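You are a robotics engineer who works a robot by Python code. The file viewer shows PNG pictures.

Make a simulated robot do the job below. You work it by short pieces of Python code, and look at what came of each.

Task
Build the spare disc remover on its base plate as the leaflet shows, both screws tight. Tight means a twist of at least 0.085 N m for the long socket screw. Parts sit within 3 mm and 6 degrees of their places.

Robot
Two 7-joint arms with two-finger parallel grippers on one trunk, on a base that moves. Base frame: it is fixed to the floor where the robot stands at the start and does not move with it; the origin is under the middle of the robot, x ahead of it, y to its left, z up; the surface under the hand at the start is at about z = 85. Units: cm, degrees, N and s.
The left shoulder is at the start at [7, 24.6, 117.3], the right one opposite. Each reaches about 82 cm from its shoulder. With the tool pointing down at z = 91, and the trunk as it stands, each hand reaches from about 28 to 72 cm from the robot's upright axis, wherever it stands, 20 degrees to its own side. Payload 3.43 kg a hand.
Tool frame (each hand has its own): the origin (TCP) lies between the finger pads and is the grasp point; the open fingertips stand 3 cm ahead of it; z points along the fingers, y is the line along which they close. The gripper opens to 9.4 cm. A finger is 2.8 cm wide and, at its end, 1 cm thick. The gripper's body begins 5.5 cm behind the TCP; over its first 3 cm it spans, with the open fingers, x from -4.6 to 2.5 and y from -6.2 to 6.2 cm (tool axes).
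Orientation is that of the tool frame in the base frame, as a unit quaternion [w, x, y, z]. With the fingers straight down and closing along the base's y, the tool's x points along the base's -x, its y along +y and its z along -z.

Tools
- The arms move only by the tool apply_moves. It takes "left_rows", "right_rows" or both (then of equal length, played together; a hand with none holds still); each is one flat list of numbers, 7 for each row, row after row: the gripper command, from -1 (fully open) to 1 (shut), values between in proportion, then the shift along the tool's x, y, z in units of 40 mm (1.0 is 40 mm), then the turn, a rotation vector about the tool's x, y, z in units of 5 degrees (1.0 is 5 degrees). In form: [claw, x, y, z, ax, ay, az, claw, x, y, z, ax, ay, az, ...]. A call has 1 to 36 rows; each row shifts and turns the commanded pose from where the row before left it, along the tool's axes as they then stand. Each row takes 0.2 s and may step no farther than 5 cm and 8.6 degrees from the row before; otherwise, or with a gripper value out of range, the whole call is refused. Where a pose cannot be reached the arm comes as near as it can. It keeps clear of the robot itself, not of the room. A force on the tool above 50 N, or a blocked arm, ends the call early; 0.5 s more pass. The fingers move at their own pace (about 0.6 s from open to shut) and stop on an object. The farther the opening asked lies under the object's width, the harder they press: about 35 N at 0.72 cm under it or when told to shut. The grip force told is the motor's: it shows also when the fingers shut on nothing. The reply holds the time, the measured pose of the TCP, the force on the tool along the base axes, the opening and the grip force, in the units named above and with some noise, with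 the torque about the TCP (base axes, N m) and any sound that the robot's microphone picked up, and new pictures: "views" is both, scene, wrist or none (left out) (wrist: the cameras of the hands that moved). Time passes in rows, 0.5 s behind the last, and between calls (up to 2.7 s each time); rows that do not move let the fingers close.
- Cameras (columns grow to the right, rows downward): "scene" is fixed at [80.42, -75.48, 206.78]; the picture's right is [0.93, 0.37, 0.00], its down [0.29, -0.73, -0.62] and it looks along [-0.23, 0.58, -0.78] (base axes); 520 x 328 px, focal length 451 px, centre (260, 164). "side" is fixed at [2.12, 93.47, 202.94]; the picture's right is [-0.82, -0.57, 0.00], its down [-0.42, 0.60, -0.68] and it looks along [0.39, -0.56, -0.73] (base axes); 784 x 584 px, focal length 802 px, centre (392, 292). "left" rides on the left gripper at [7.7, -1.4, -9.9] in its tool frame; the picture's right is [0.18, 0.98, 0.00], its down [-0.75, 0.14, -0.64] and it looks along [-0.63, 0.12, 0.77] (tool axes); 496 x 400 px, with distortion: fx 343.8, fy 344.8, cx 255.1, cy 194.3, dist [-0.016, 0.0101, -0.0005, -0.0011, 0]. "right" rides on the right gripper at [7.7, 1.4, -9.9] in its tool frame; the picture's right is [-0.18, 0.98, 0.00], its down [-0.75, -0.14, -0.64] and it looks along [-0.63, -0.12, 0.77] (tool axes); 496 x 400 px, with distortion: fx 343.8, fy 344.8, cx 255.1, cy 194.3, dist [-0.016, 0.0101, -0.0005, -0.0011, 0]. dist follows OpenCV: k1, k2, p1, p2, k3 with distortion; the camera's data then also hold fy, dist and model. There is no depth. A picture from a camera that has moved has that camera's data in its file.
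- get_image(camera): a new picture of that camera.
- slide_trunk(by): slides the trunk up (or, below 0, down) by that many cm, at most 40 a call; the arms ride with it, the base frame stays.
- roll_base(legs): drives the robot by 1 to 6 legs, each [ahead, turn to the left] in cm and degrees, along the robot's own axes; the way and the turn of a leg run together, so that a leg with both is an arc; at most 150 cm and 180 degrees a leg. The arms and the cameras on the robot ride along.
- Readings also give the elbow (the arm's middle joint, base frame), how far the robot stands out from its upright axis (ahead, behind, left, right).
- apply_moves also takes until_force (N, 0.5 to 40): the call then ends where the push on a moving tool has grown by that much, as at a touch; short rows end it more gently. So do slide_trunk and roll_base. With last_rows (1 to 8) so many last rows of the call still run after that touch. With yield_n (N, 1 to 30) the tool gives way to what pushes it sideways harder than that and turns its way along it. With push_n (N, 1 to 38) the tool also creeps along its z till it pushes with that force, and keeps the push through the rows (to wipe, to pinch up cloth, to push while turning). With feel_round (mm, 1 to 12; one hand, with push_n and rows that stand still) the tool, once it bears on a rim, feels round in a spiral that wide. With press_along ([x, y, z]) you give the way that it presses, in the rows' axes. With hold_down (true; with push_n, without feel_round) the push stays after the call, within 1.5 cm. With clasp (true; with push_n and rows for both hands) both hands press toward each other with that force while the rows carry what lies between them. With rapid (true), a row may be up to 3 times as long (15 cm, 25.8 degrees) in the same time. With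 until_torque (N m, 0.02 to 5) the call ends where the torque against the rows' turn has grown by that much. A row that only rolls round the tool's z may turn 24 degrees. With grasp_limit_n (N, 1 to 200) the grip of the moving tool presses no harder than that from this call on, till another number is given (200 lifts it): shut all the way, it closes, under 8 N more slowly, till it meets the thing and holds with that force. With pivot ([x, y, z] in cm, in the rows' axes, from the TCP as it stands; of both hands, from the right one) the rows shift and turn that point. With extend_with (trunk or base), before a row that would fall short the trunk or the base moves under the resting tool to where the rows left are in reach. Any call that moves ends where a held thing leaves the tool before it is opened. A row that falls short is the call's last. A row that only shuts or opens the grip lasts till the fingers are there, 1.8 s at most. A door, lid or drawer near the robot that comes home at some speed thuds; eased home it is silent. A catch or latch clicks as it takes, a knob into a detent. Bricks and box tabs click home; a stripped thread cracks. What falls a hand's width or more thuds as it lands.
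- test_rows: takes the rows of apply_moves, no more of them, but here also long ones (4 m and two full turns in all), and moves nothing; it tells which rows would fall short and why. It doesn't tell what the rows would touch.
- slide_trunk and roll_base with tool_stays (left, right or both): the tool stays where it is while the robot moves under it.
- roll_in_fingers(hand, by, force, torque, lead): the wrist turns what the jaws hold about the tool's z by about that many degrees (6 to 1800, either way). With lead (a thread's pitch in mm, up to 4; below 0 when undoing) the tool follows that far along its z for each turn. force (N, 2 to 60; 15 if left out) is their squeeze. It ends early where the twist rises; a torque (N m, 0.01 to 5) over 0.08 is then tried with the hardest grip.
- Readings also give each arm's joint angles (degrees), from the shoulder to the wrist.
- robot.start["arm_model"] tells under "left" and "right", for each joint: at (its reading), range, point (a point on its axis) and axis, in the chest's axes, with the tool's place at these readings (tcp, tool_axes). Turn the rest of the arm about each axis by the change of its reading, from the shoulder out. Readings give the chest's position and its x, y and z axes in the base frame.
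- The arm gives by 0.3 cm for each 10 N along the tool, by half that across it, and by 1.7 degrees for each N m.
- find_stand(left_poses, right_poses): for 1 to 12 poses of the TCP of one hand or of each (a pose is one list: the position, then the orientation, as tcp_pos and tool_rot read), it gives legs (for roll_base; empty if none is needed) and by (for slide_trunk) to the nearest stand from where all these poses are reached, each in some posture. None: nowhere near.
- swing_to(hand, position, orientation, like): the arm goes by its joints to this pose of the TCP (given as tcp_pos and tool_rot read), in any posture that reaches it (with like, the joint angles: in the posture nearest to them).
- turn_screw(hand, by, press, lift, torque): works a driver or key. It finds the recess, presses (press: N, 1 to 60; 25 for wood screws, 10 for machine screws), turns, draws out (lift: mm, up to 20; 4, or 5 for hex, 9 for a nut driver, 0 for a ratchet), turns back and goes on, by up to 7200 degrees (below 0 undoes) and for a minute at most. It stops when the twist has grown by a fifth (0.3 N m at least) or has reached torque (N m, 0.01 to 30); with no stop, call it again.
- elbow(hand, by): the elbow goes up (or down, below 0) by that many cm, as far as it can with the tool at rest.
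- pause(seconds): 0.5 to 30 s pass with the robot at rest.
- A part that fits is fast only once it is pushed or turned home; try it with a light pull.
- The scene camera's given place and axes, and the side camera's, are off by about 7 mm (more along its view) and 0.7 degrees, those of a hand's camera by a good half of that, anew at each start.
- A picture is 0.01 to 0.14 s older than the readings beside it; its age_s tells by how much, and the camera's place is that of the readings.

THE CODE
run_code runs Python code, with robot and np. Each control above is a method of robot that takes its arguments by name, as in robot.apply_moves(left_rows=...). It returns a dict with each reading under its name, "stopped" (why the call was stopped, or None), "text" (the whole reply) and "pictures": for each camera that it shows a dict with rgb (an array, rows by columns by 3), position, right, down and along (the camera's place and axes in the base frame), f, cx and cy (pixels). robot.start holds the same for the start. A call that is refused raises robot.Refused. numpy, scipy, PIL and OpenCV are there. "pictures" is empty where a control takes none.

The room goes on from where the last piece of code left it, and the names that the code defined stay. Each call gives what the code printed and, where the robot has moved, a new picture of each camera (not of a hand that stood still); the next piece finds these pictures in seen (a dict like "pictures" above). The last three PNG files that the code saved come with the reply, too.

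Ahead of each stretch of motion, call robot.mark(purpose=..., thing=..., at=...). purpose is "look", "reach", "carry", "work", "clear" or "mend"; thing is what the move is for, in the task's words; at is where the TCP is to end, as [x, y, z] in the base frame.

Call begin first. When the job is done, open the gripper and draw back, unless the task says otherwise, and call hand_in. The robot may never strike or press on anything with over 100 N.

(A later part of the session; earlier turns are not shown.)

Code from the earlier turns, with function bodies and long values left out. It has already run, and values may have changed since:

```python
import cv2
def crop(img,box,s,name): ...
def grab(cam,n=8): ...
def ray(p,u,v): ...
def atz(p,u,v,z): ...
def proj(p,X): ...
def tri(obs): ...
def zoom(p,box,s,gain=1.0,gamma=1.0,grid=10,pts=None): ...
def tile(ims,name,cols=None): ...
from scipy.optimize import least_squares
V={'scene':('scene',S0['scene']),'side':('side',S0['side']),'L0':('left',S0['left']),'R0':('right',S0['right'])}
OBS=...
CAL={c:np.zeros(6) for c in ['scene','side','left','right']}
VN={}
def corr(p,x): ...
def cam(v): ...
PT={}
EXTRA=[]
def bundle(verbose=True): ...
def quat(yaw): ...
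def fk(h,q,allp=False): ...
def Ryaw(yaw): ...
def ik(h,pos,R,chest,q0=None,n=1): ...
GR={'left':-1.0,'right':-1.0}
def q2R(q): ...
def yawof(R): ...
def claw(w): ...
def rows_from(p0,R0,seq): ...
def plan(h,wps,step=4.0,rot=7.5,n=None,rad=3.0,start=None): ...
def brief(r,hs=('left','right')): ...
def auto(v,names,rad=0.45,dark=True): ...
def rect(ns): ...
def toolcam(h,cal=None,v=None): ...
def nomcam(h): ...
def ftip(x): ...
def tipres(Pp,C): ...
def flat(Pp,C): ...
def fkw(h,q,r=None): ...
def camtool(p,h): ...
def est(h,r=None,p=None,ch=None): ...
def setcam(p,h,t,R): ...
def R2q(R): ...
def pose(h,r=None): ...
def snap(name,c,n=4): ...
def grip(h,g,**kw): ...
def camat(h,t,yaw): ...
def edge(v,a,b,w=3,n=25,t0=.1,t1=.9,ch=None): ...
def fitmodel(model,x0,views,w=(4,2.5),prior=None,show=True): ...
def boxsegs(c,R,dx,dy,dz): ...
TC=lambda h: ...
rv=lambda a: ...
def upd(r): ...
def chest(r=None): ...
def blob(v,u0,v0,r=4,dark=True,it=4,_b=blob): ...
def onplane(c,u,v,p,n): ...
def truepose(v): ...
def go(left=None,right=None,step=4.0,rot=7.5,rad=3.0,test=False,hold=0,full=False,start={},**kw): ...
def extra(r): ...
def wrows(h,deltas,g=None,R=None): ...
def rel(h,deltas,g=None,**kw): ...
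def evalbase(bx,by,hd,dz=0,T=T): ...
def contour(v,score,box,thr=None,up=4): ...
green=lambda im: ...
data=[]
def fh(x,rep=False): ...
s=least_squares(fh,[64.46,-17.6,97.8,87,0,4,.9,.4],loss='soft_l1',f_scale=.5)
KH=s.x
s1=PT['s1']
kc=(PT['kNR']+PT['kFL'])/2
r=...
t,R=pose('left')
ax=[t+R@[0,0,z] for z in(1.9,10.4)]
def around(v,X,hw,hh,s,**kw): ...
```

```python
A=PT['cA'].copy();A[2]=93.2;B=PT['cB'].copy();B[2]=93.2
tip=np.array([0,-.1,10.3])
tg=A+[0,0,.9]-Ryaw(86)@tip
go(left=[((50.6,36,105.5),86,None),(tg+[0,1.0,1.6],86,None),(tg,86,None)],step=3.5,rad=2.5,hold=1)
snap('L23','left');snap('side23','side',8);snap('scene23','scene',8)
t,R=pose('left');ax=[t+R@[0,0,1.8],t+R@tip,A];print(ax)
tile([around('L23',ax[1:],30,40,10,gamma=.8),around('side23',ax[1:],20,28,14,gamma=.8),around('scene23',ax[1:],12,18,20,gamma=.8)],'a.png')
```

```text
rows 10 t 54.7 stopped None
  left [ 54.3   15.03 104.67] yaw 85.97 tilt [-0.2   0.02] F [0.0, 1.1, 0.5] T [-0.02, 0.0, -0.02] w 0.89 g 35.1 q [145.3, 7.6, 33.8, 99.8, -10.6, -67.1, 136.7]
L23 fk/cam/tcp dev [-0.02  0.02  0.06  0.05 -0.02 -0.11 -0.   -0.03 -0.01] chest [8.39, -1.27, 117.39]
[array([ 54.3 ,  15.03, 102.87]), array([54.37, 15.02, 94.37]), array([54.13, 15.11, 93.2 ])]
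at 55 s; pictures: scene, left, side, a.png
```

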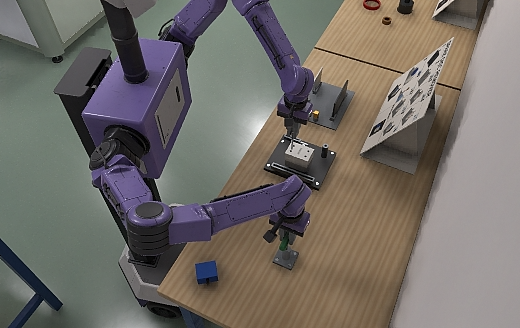

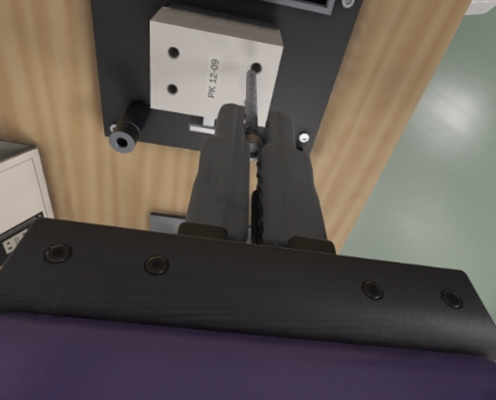

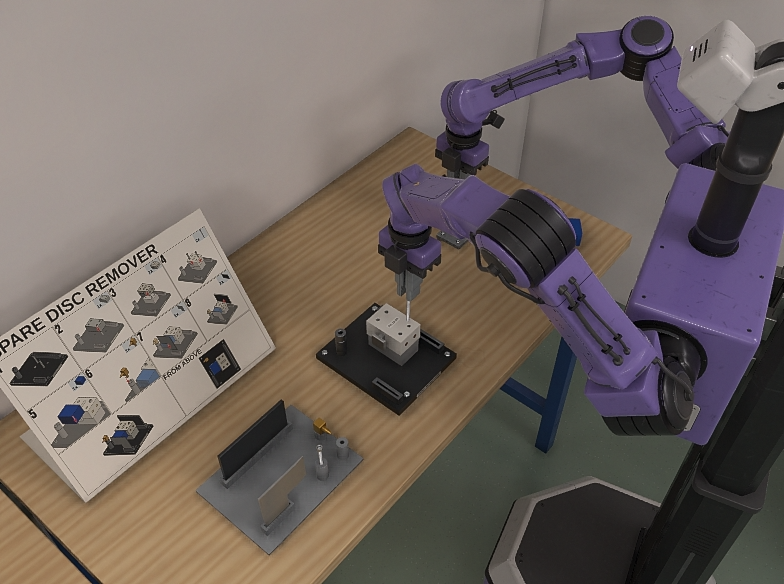

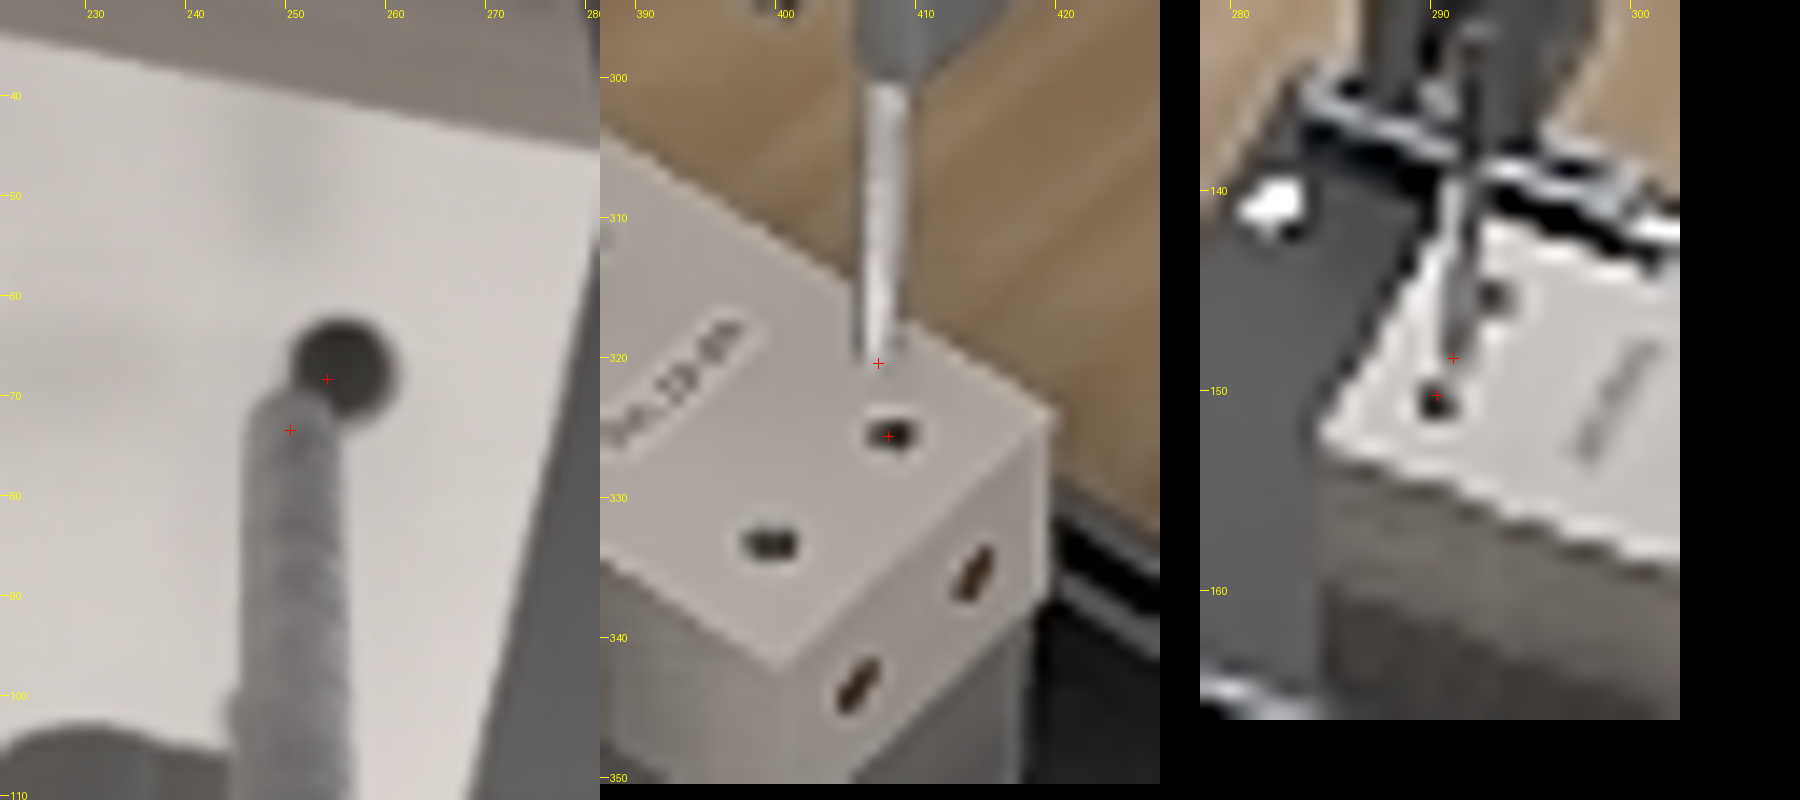

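```python
import io,contextlib
def quiet(f,*a,**k):
    with contextlib.redirect_stdout(io.StringIO()): return f(*a,**k)
def locate(v,obs):
    """refine one hand view's pose from known points"""
    h,p=V[v];X=np.array([PT[n] if isinstance(n,str) else n for n,_ in obs]);U=np.array([u for _,u in obs])
    f=lambda x:np.r_[(proj(corr(p,CAL[h]+x),X)-U).ravel()/.4,x/[.06,.06,.06,.08,.08,.08]]
    s=least_squares(f,np.zeros(6));VN[v]=s.x;print(v,'adj',s.x,'res',s.fun[:-6]*.4);return truepose(v)
def hole(v,n,r=7):
    u=blob(v,*proj(cam(v),PT[n])[0],r=r);return (u[0],u[1]+.5)
for n in('cA','cB','cpA','cpB'): PT[n][2]=93.2
o=[('cA',(255.8,68.0))]+[(n,hole('L23',n)) for n in('cB','cpB','post')];print(o)
t,R=locate('L23',o)
X,e=tri([(cam('L23'),250.5,73.2),(cam('side23'),407.2,320.2)]);tip=R.T@(X-t);print(X,e,tip)
d=A+[0,0,.25]-X;print(d)
r=rel('left',[d*[.7,.7,.5],d*[.3,.3,.5]])
snap('L24','left');snap('side24','side',8)
t,R=locate('L24',[(n,hole('L24',n)) for n in('cB','cpB','post')]);print(t+R@tip-A)
ax=[t+R@tip,A];tile([around('L24',ax,25,25,12,gamma=.8),around('side24',ax,20,20,15,gamma=.8)],'a.png')
```

```text
[('cA', (255.8, 68.0)), ('cB', (171.95, 89.15)), ('cpB', (173.22, 52.64)), ('post', (121.72, 142.66))]
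L23 adj [-0.07  0.    0.01  0.01 -0.05  0.02] res [-0.1   0.33 -0.12  0.24 -0.08 -0.2   0.11 -0.41]
[54.45 15.01 94.38] [array([ 0.3, -0.1]), array([-0.1, -0. ])] [ 0.04 -0.09 10.28]
[-0.32  0.11 -0.93]
t 55.5 stopped None
  left [ 53.93  15.1  103.63] yaw 85.96 tilt [-0.14  0.01] F [0.3, 0.0, -1.0] T [0.02, 0.01, 0.03] w 0.89 g 35.6 q [145.0, 7.4, 33.2, 101.2, -11.7, -64.7, 136.3]
L24 fk/cam/tcp dev [ 0.   -0.    0.05 -0.04 -0.02 -0.07  0.04  0.03 -0.04] chest [8.4, -1.28, 117.39]
L24 adj [-0.02 -0.01  0.01  0.02 -0.01  0.01] res [-0.05  0.33 -0.1  -0.05  0.12 -0.37]
[-0.11 -0.06  0.13]
at 56 s; pictures: scene, left, side, a.png
```

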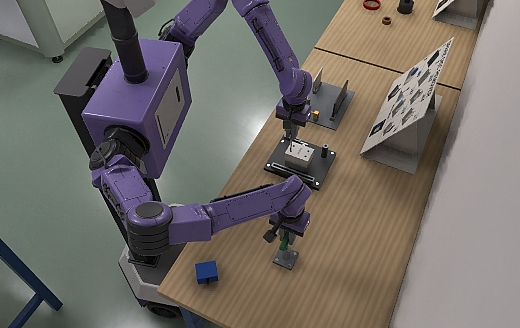

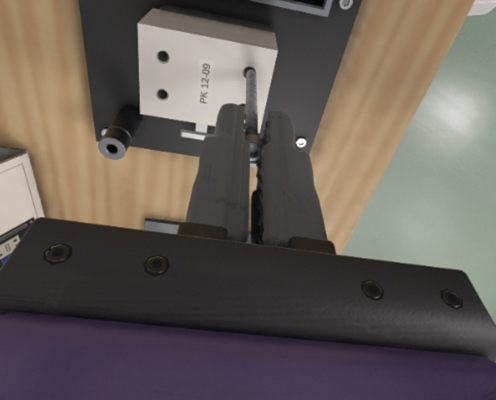

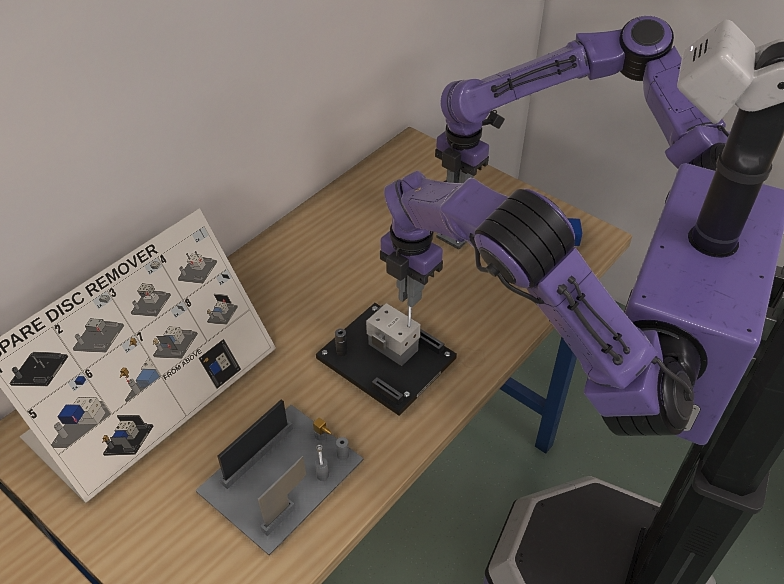

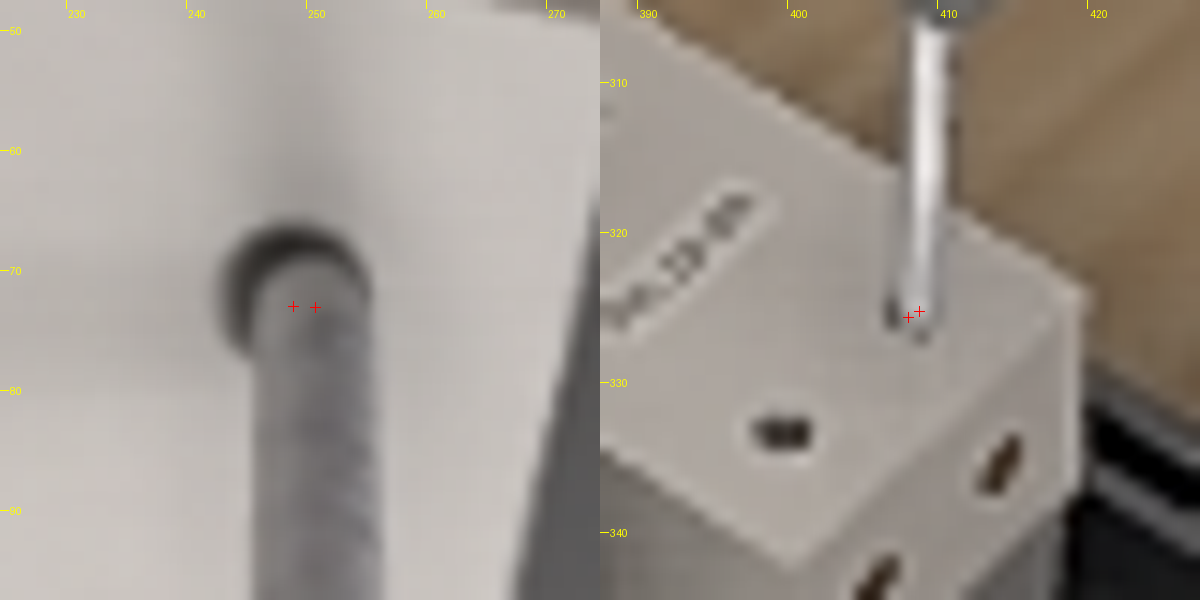

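```python
r=rel('left',[(.05,.03,-.1),(0,0,-.2),(0,0,-.3),(.04,.02,-.4)]+[(0,0,-.5)]*11+[(0,0,-.25)]*4,until_force=4)
snap('L25','left');t,R=pose('left');print(t+R@tip-A,(t+R@tip)[2])
```

```text
t 60.1 stopped stopped in row 19 (left hand): the force on the tool changed by as much as was asked; the commanded pose now lies on the row's line, as far along as the tool got
  left [53.95 15.23 96.45] yaw 86.04 tilt [-0.1   0.05] F [-0.8, 0.6, 0.9] T [0.01, -0.01, 0.0] w 0.89 g 34.4 q [137.6, 3.9, 29.9, 101.8, -17.9, -53.4, 134.5]
   >> stopped in row 19 (left hand): the force on the tool changed by as much as was asked; the commanded pose now lies on the row's line, as far along as the tool got
L25 fk/cam/tcp dev [ 0.07  0.02  0.08 -0.07 -0.03 -0.1  -0.07 -0.01 -0.07] chest [8.38, -1.29, 117.37]
[-0.1   0.08 -7.03] 86.16945708219289
at 60 s; pictures: scene, left, side
```

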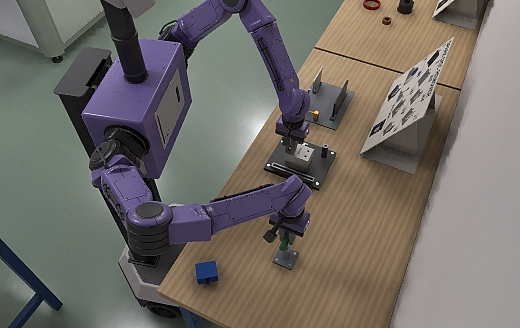

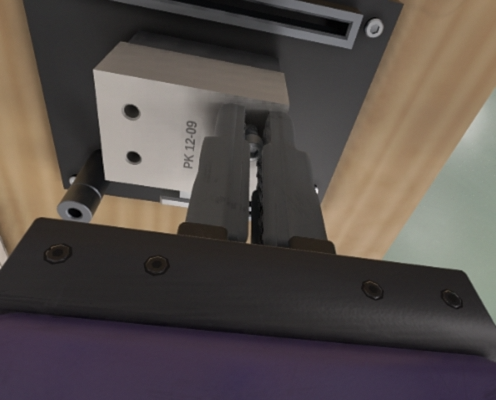

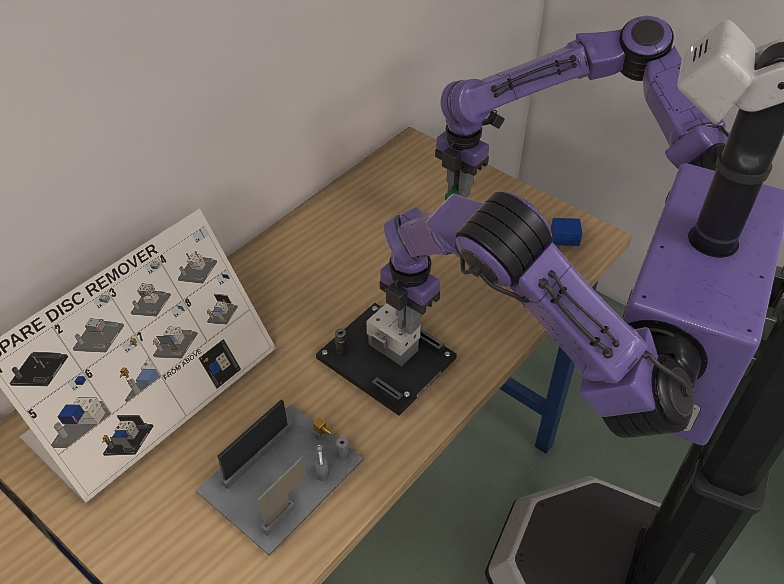

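```python
t,R=locate('L25',[(n,hole('L25',n,r=11)) for n in('cB','cpB','post')]);print(t-A)
robot.mark(purpose='work',thing='first long socket screw',at=[A[0],A[1],96.3])
r=upd(robot.roll_in_fingers(hand='left',by=540,force=15,lead=0.8));brief(r,['left']);extra(r);GR['left']=claw(r['left_gripper_width'])
snap('L26','left');snap('side26','side')
zoom(V['L26'][1],(190,90,310,200),6,gamma=.7).save('a.png')
```

```text
L25 adj [-0.15 -0.07  0.13  0.15  0.02  0.08] res [-0.48  0.84 -0.37  0.41  0.74 -1.81]
[-0.04  0.13  3.09]
t 79.4 stopped None
  left [54.12 15.15 96.52] yaw -94.32 tilt [-0.69  0.36] F [-0.2, 0.0, 0.2] T [0.0, 0.02, 0.0] w 1.68 g 0.1 q [133.7, 9.0, 35.0, 100.9, -25.5, -58.7, -38.4]
   >> left_mean force: [0.1, -0.08, 0.19]
   >> right_mean force: [-0.57, 0.75, 0.64]
   >> fingers rolled: 540.0
   >> strokes: 4
L26 fk/cam/tcp dev [ 0.03 -0.01  0.05 -0.01  0.07 -0.05 -0.05 -0.05 -0.06] chest [8.38, -1.3, 117.34]
at 79 s; pictures: scene, left, side, a.png
```

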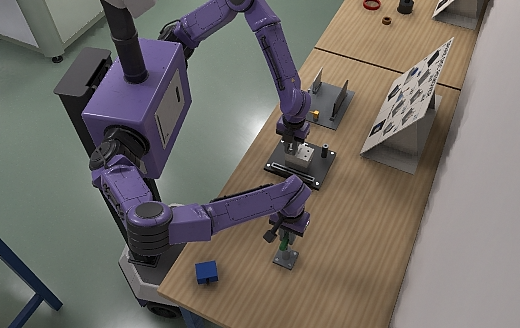

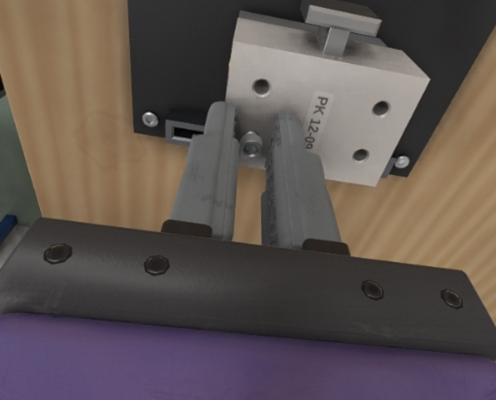

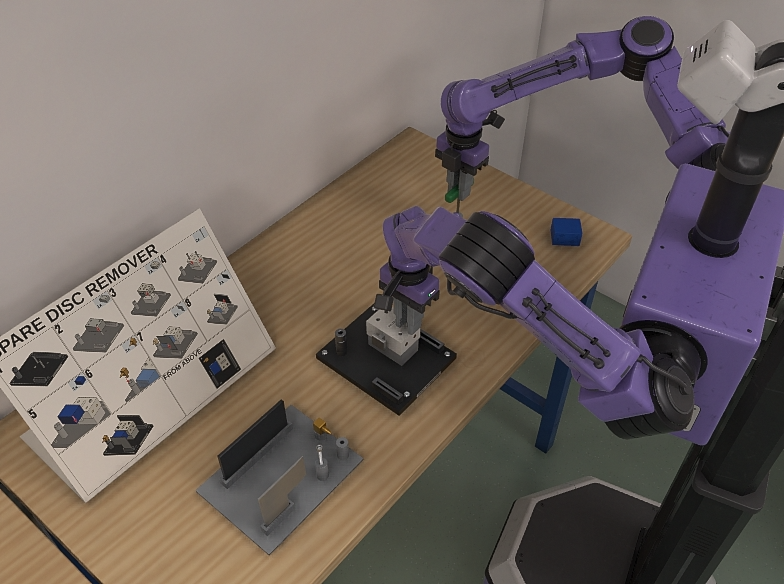

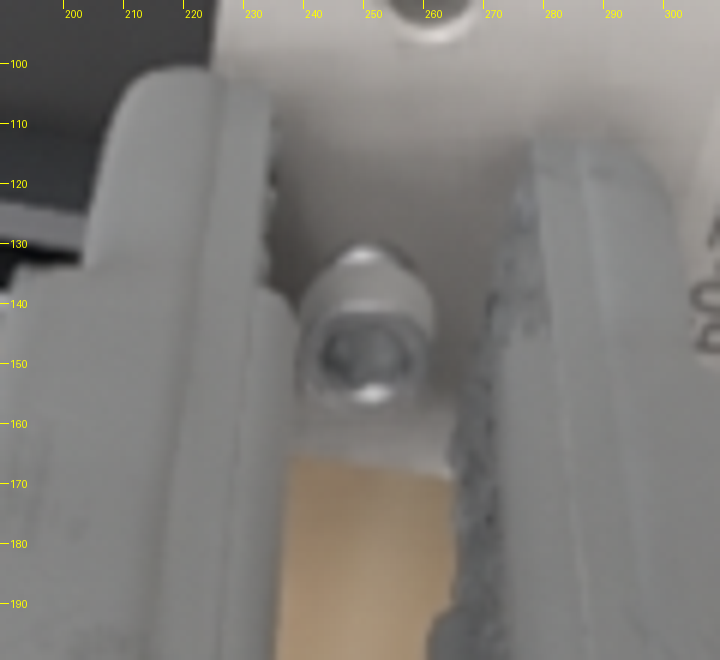

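```python
s2=PT['s2'];t,R=pose('left')
robot.mark(purpose='reach',thing='second long socket screw',at=[s2[0],s2[1],s2[2]+1.9])
go(left=[((t[0],t[1],99.8),-94,claw(2.2)),((s2[0],s2[1]-1.5,100.3),-94,claw(2.4)),((s2[0],s2[1],98),-94,claw(2.4))],step=3.5,rad=[1.4,2],hold=1)
snap('L27','left');snap('side27','side',8)
zoom(V['L26'][1],(130,0,440,200),4,gamma=.7,pts=proj(cam('L26'),[PT[n] for n in PT])).save('a.png')
tile([zoom(V['L27'][1],(200,70,380,240),5,gamma=.7,pts=proj(cam('L27'),[PT[n] for n in PT])),around('side27',[A,A+[0,0,1.4]],20,25,16,gamma=.8)],'b.png')
```

```text
rows 12 t 82.3 stopped None
  left [50.7  44.5  97.99] yaw -93.92 tilt [-0.05 -0.33] F [0.3, -0.1, 0.2] T [0.01, 0.0, 0.0] w 2.49 g 0.1 q [145.6, 46.6, 13.1, 100.3, -36.2, -69.9, -65.7]
L27 fk/cam/tcp dev [-0.04 -0.02  0.   -0.03 -0.02 -0.02  0.12  0.07  0.02] chest [8.39, -1.27, 117.36]
at 82 s; pictures: scene, left, side, a.png, b.png
```

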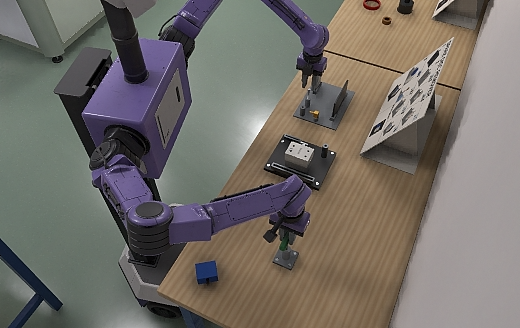

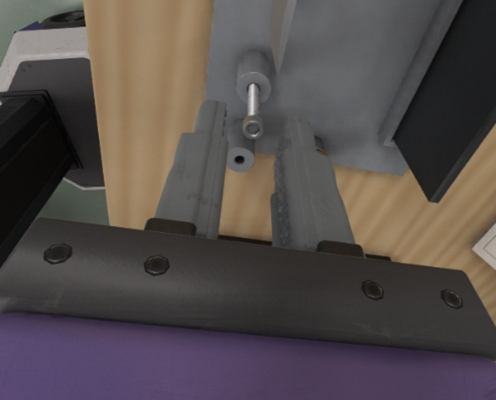

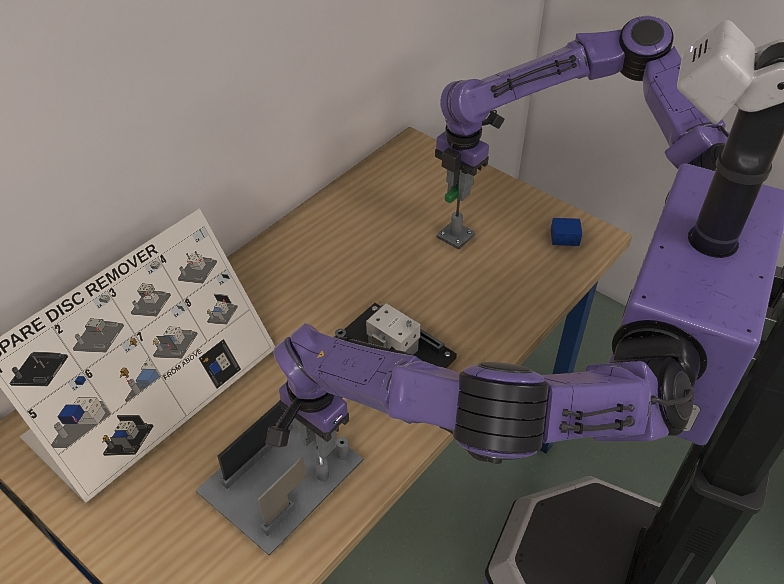

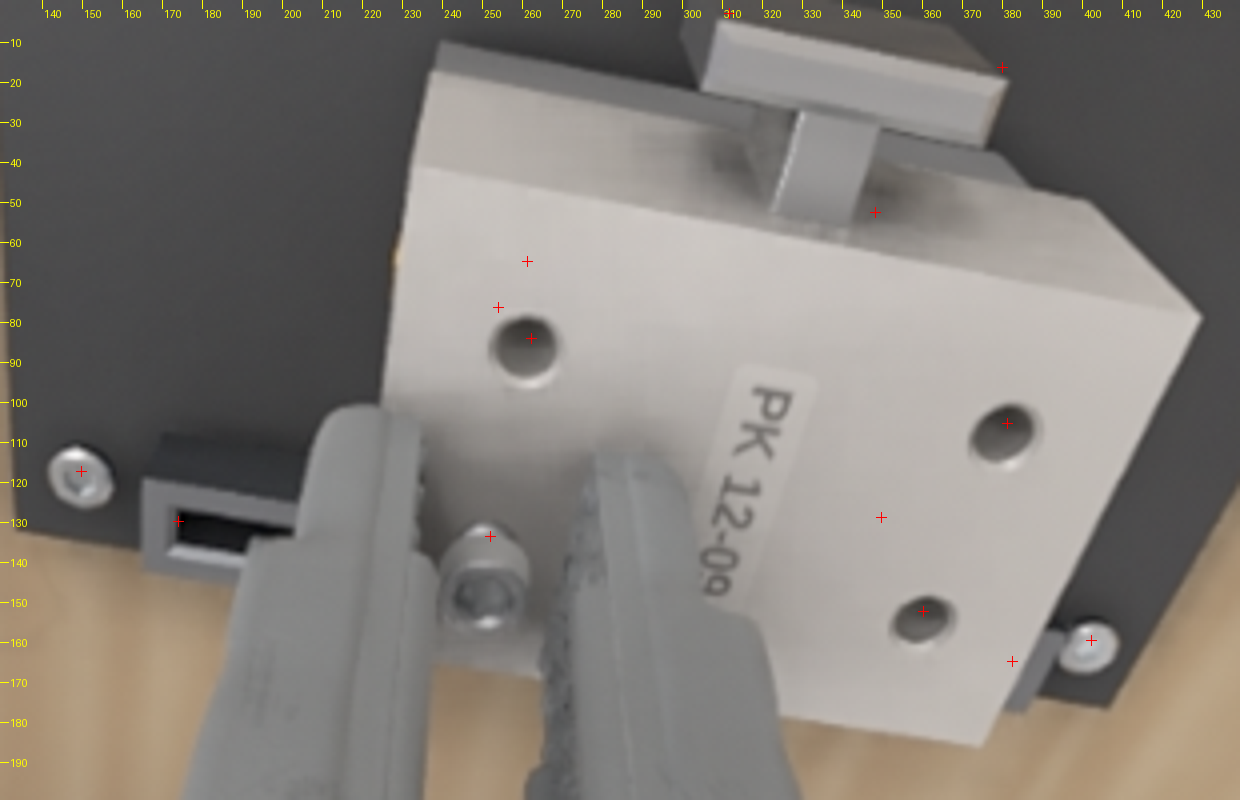

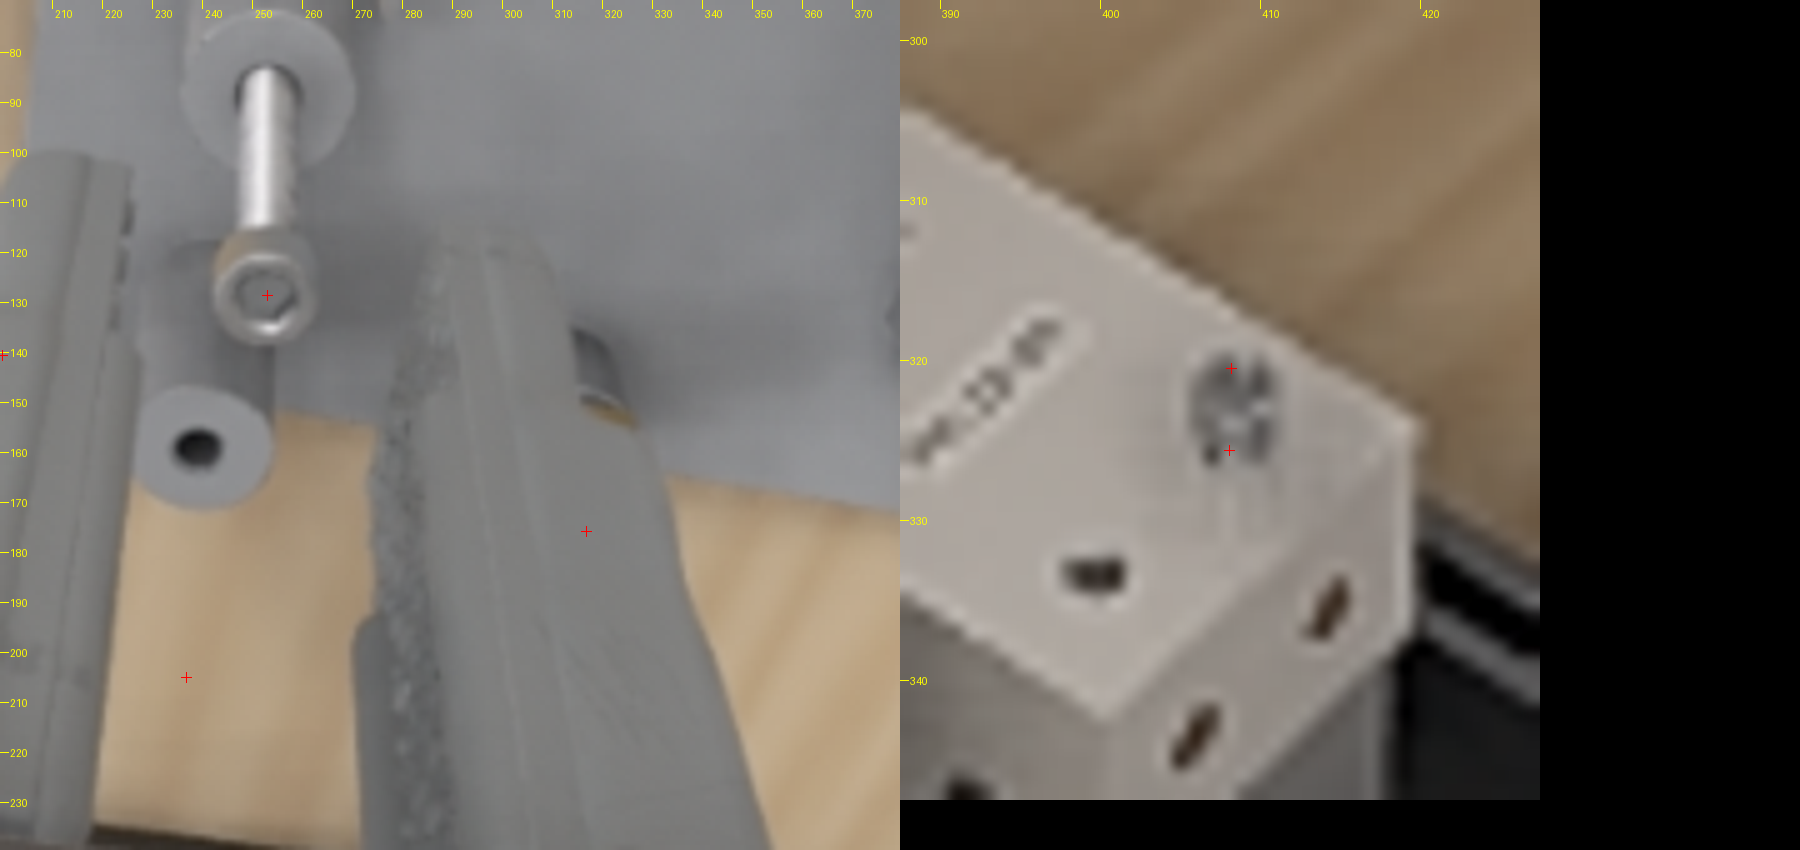

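```python
OBS['L26']=dict(bNR=(149.5,119.3),bFR=(401.8,161.3),cpA=(261,87.6),cB=(380.4,108.4),cpB=(360.2,155),rN=(308.6,3.8),rF=(381.6,19.3))
OBS['L27']=dict(s2=(252.7,129.4),h1=(239,159.4));OBS['L22']=dict(h1=(249.8,64));OBS['side']['h1']=(341.5,441.8)
OBS['L23']=dict(o)
EXTRA.append(lambda Pp,C:[(Pp[a][2]-Pp[b][2])/.02 for a,b in(('cA','cB'),('cpA','cpB'),('cA','cpA'),('rF','rN'),('sFL','sFR'),('sNL','sNR'),('sFL','sNR'))])
quiet(bundle);print(CAL,{n:PT[n] for n in('s2','cA','cB','rF','rN','post')})
s2=PT['s2'];A=PT['cA'].copy();B=PT['cB'].copy()
go(left=[((s2[0],s2[1],97.4),-94,None),((s2[0],s2[1],s2[2]+1.95),-94,claw(2.0))],step=1.2,rad=.4,start={'left':truepose('L27')})
snap('L28','left');t,R=pose('left');e=R.T@(s2-t);print(e)
assert abs(e[1])<.3 and abs(e[0])<.4
r=upd(robot.apply_moves(left_rows=[GR['left'],e[0]/8,e[1]/8,0,0,0,0, 1,0,0,0,0,0,0]));GR.update(left=1);brief(r,['left'])
assert .8<r['left_gripper_width']<1
robot.mark(purpose='carry',thing='second long socket screw',at=[B[0],B[1],96.6])
t,R=pose('left');tip=np.array([0,0,10.35]);tg=B+[0,0,.9]-Ryaw(-94)@tip
go(left=[((t[0],t[1],102.5),-94,None),((t[0]+1.2,t[1]-4,106),-94,None),(tg+[0,1.0,1.6],-94,None),(tg,-94,None)],step=3,rad=[1.8,2.5,2.5],hold=1)
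snap('L29','left');snap('side29','side',8);snap('scene29','scene',8)
t,R=locate('L29',[(n,hole('L29',n)) for n in('cpA',)]);ax=[t+R@tip,B];print(ax)
tile([around('L29',ax,30,40,10,gamma=.8),around('side29',ax,20,28,14,gamma=.8),around('scene29',ax,12,18,20,gamma=.8)],'a.png')
```

```text
{'scene': array([-0.11, -0.05,  0.  , -0.65, -0.2 ,  0.23]), 'side': array([ 0.19,  0.09,  0.6 ,  0.2 , -0.26, -0.59]), 'left': array([ 0.19,  0.25, -0.4 , -0.31, -0.02, -0.08]), 'right': array([0.24, 0.05, 1.4 , 0.26, 0.19, 0.03])} {'s2': array([50.78, 44.3 , 94.05]), 'cA': array([54.13, 15.06, 93.26]), 'cB': array([59.45, 17.08, 93.26]), 'rF': array([58.44, 20.35, 92.73]), 'rN': array([55.72, 20.54, 92.72]), 'post': array([63.82, 22.56, 91.83])}
rows 4 t 83.5 stopped None
  left [50.95 44.14 96.  ] yaw -93.88 tilt [-0.17  0.16] F [0.5, -0.3, -0.9] T [0.03, 0.0, 0.01] w 2.18 g 0.2 q [142.3, 45.5, 13.6, 100.0, -38.0, -66.6, -65.6]
L28 fk/cam/tcp dev [-0.   -0.02  0.04  0.02  0.02 -0.04 -0.01  0.02 -0.05] chest [8.39, -1.27, 117.36]
[ 0.14 -0.17  1.95]
t 84.2 stopped None
  left [50.96 44.22 95.91] yaw -93.88 tilt [-0.06  0.2 ] F [0.7, -0.4, 2.4] T [-0.02, -0.06, 0.02] w 0.87 g 34.9 q [142.3, 45.6, 13.5, 100.0, -38.2, -66.4, -65.7]
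rows 14 t 87.5 stopped None
  left [ 59.23  16.92 104.63] yaw -93.91 tilt [-0.14  0.16] F [0.3, 0.1, 0.6] T [0.0, -0.02, 0.01] w 0.87 g 34.9 q [136.9, 8.9, 35.6, 87.5, -12.8, -74.2, -43.5]
L29 fk/cam/tcp dev [-0.03 -0.03  0.08  0.1   0.02 -0.04 -0.04  0.04 -0.11] chest [8.33, -1.17, 117.27]
L29 adj [ 0.01 -0.03 -0.01  0.02  0.01  0.01] res [ 0.04 -0.09]
[array([59.22, 16.99, 94.26]), array([59.45, 17.08, 93.26])]
at 88 s; pictures: scene, left, side, a.png
```

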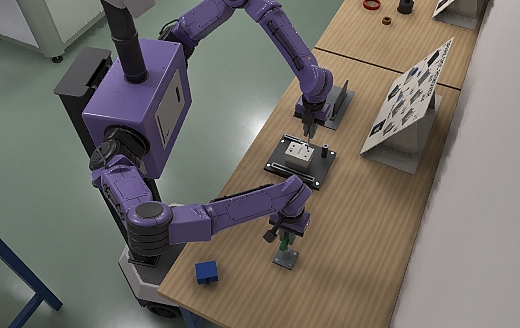

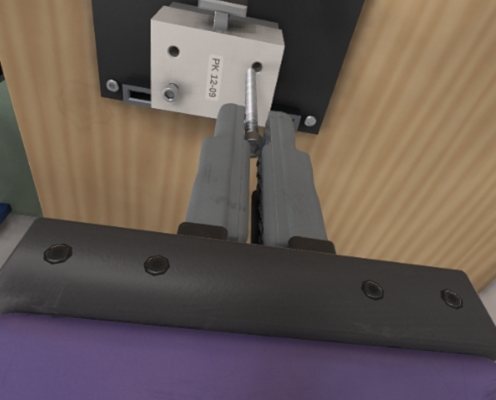

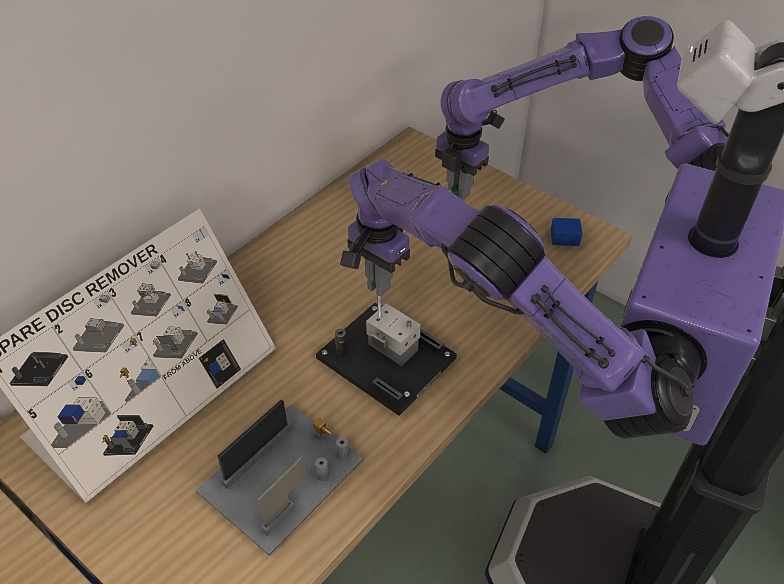

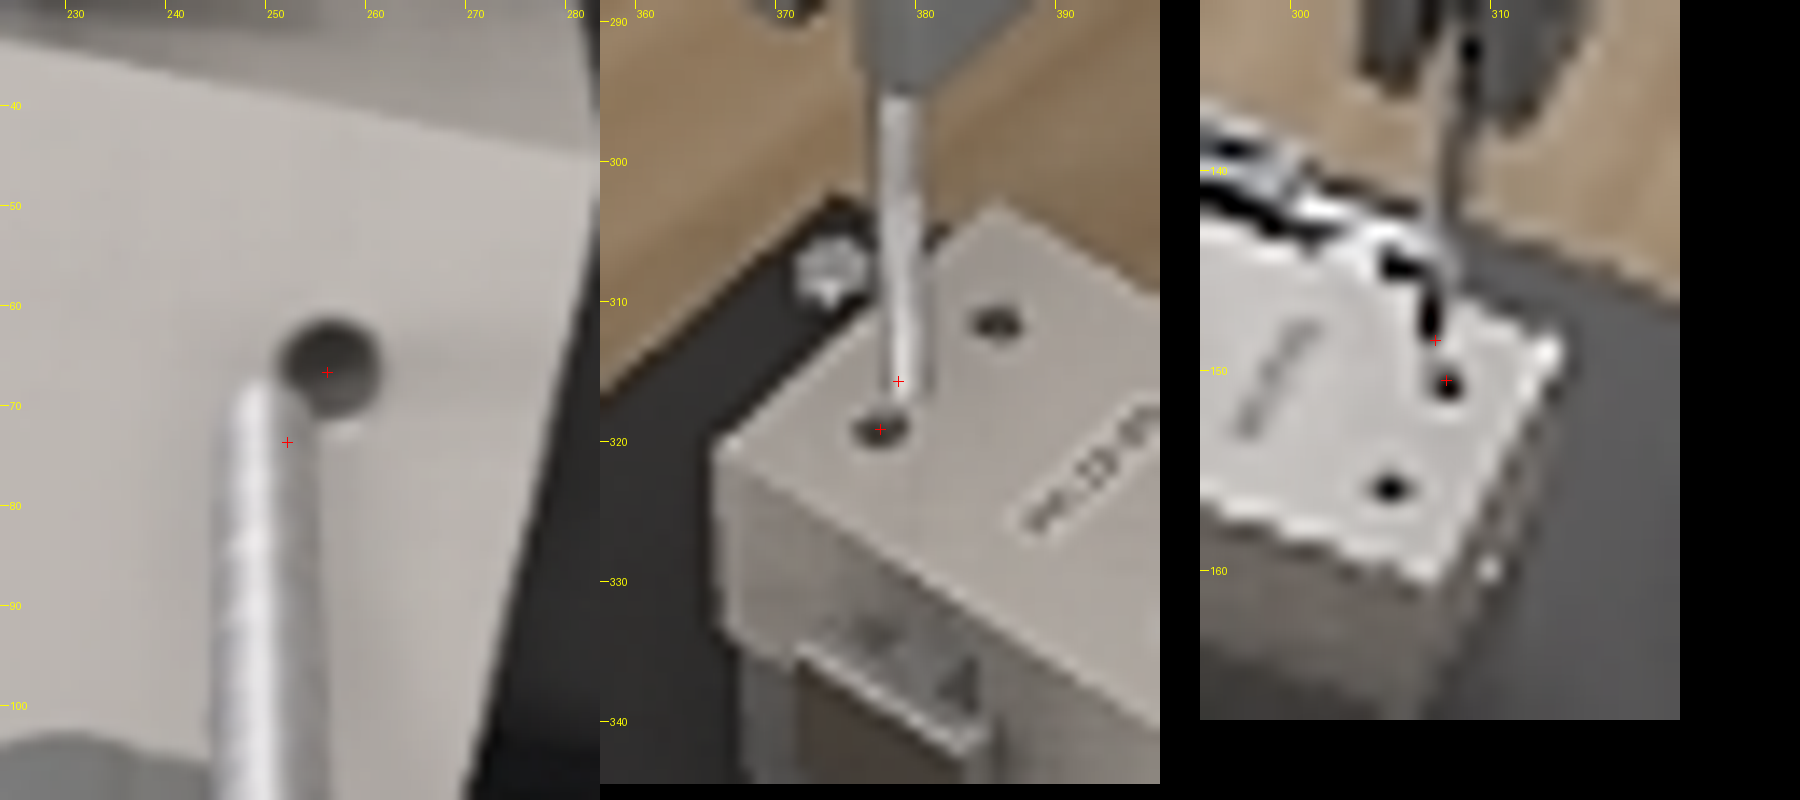

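```python
t,R=locate('L29',[('cpA',hole('L29','cpA')),('cB',(256.4,67.0))])
X=onplane(cam('L29'),249.9,71.8,t+R@[0,0,10.38],R[:,2]);X2,e=tri([(cam('L29'),249.9,71.8),(cam('side29'),379.1,316.2)]);tip=R.T@(X-t);print(X,X2,e,tip)
print('head1',[atz(cam('L29'),*blob('L29',170.5,93.5,4.5),z)-A for z in(94.3,94.5,94.7)])
d=B+[0,0,.3]-X;print(d);d[:2]*=.8
r=rel('left',[d*[.7,.7,.5],d*[.3,.3,.5]])
snap('L30','left');snap('side30','side',8)
t,R=locate('L30',[('cpA',hole('L30','cpA'))]);e=t+R@tip-B;print(e)
ax=[t+R@tip,B];tile([around('L30',ax,25,25,12,gamma=.8),around('side30',ax,20,20,15,gamma=.8),around('L30',[A,A+[0,0,1.4]],20,20,15,gamma=.8)],'a.png')
if np.hypot(*e[:2])<.13:
    r=rel('left',[(-e[0]*.5,-e[1]*.5,-.15),(0,0,-.2),(0,0,-.3),(0,0,-.4)]+[(0,0,-.5)]*11+[(0,0,-.25)]*5,until_force=4)
    snap('L31','left');t,R=pose('left');print(t+R@tip-B,(t+R@tip)[2])
```

```text
L29 adj [ 0.01 -0.04 -0.    0.03  0.01  0.  ] res [ 0.12  0.04 -0.09 -0.16]
[59.06 17.08 94.22] [59.05 17.14 94.38] [array([-0.,  0.]), array([-0.,  0.])] [ 0.08 -0.16 10.38]
head1 [array([-0.05,  0.02,  1.04]), array([-0.  ,  0.11,  1.24]), array([0.04, 0.2 , 1.44])]
[ 0.39  0.   -0.67]
t 88.3 stopped None
  left [ 59.51  16.9  103.99] yaw -93.86 tilt [-0.16  0.14] F [0.3, -0.6, 0.1] T [0.0, 0.03, 0.01] w 0.87 g 35.1 q [135.9, 8.5, 35.4, 86.8, -13.1, -73.6, -43.8]
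L30 fk/cam/tcp dev [-0.01 -0.04  0.07 -0.    0.01 -0.11  0.01  0.06 -0.04] chest [8.33, -1.18, 117.27]
L30 adj [ 0.   -0.02 -0.01  0.02  0.    0.  ] res [ 0.01 -0.06]
[-0.12 -0.04  0.35]
at 88 s; pictures: scene, left, side, a.png
```

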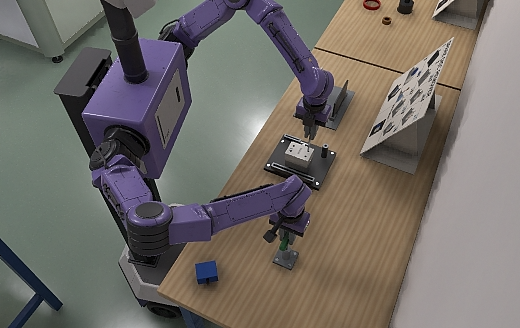

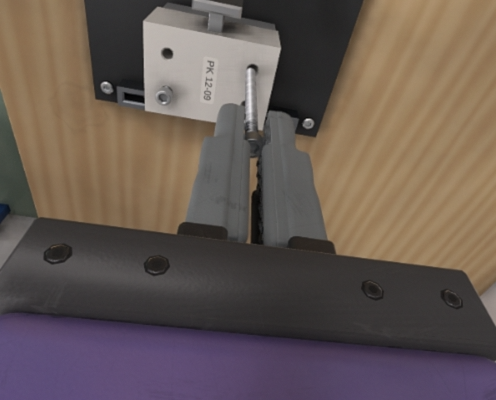

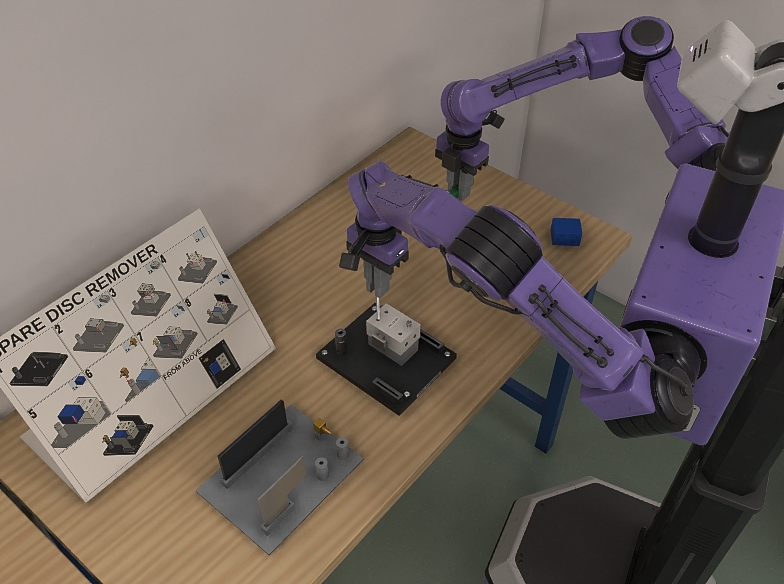

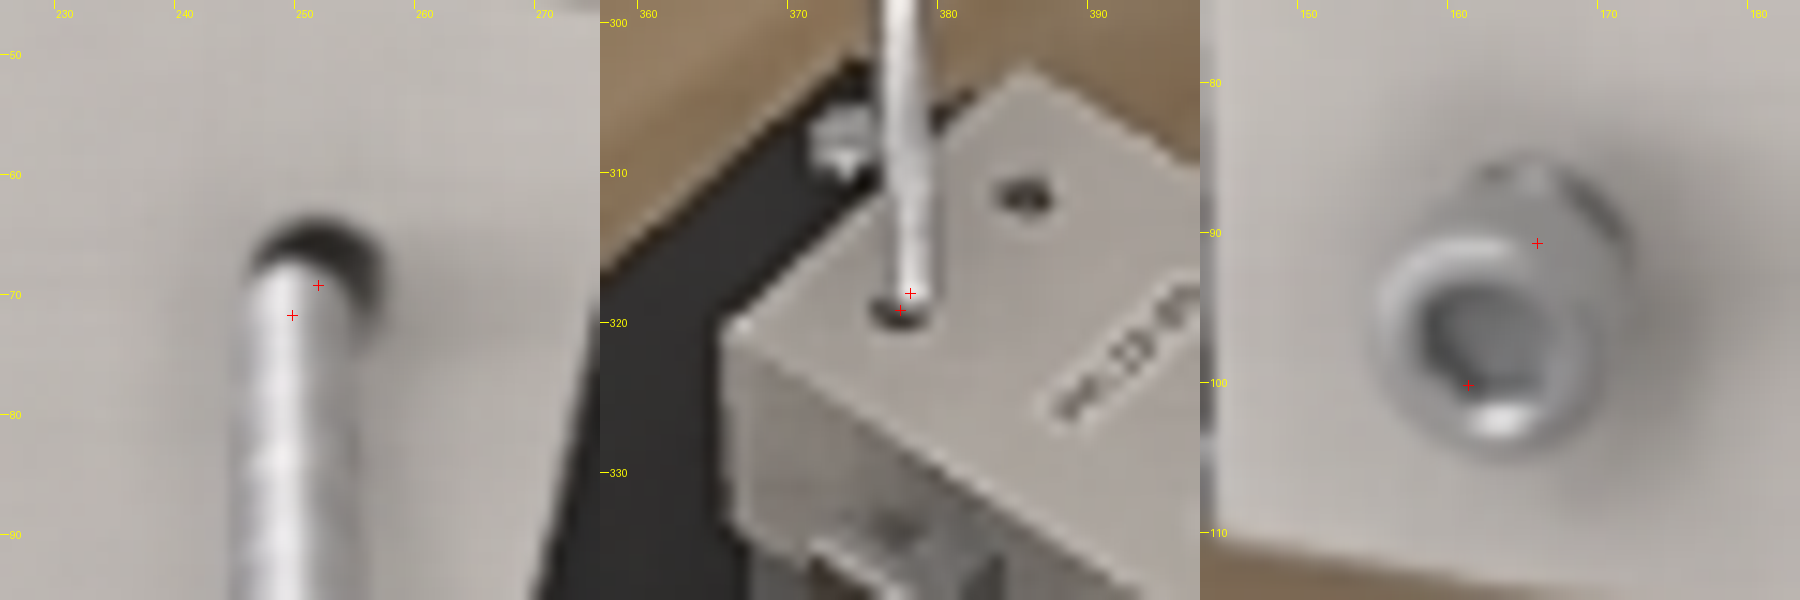

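```python
r=rel('left',[(.11,.04,-.12),(0,0,-.15),(0,0,-.25),(0,0,-.4)]+[(-.008,0,-.5)]*11+[(0,0,-.25)]*5,until_force=4)
snap('L31','left');t,R=pose('left');print(t+R@tip-B,(t+R@tip)[2],t-B)
```

```text
t 93.1 stopped stopped in row 20 (left hand): the force on the tool changed by as much as was asked; the commanded pose now lies on the row's line, as far along as the tool got
  left [59.53 17.02 96.45] yaw -93.86 tilt [-0.15  0.13] F [-0.2, -0.1, 0.1] T [-0.04, 0.0, 0.01] w 0.87 g 34.9 q [128.7, 6.3, 32.3, 87.7, -19.4, -62.7, -45.9]
   >> stopped in row 20 (left hand): the force on the tool changed by as much as was asked; the commanded pose now lies on the row's line, as far along as the tool got
L31 fk/cam/tcp dev [-0.03 -0.01  0.   -0.   -0.07 -0.04  0.05  0.1   0.04] chest [8.31, -1.19, 117.27]
[-0.1   0.05 -7.19] 86.07188648733866 [ 0.07 -0.06  3.19]
at 93 s; pictures: scene, left, side
```

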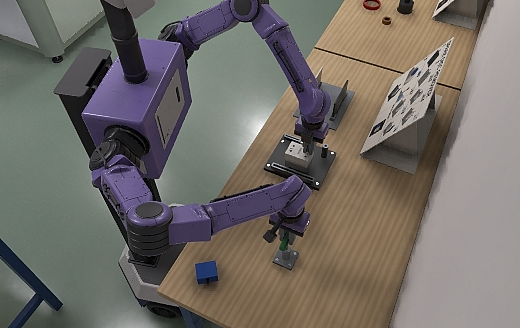

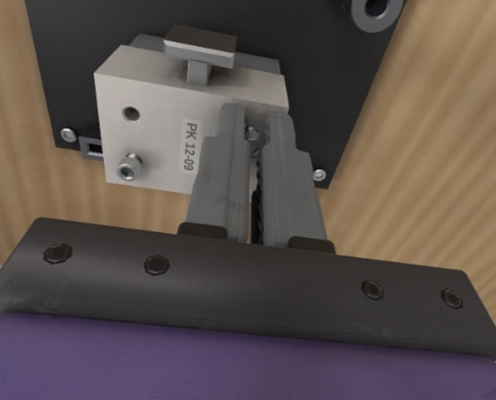

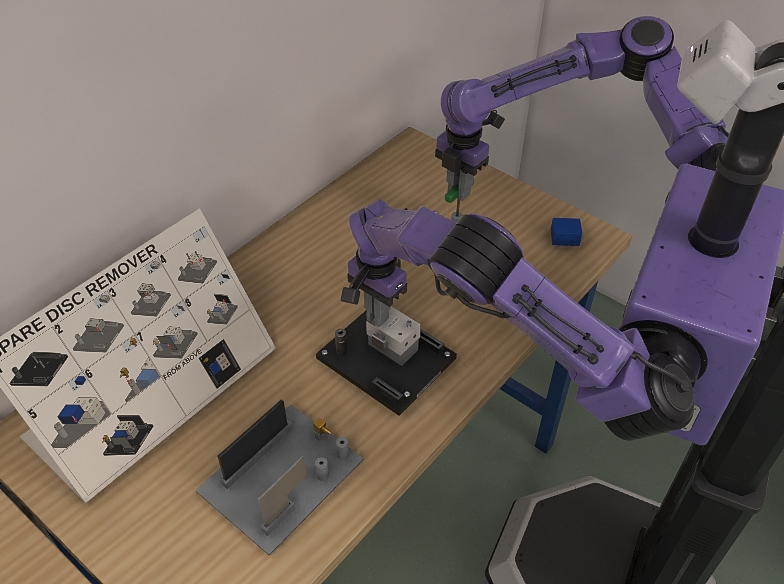

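```python
robot.mark(purpose='work',thing='second long socket screw',at=[B[0],B[1],96.35])
r=upd(robot.roll_in_fingers(hand='left',by=450,force=15,lead=0.8));brief(r,['left']);extra(r);GR['left']=claw(r['left_gripper_width'])
snap('L32','left');snap('side32','side')
tile([zoom(V['L32'][1],(190,90,310,200),5,gamma=.7,pts=proj(cam('L32'),[B,B+[0,0,.5],B+[0,0,1],B+[0,0,1.5]])),around('L31',[A,A+[0,0,.5],A+[0,0,1],A+[0,0,1.5],PT['cpA']],50,55,5,gamma=.8)],'a.png')
```

```text
t 126.7 stopped None
  left [59.51 17.09 96.44] yaw -133.66 tilt [-0.17  0.4 ] F [0.4, -0.2, -0.3] T [0.01, 0.0, -0.05] w 3.68 g 0.1 q [129.0, 6.1, 32.0, 87.8, -19.2, -62.7, -85.8]
   >> left_mean force: [0.05, 0.01, 0.22]
   >> right_mean force: [-0.4, 0.07, 0.89]
   >> fingers rolled: 450.0
   >> strokes: 7
L32 fk/cam/tcp dev [-0.03  0.04  0.09  0.02 -0.07 -0.12  0.05  0.   -0.05] chest [8.32, -1.18, 117.27]
at 127 s; pictures: scene, left, side, a.png
```

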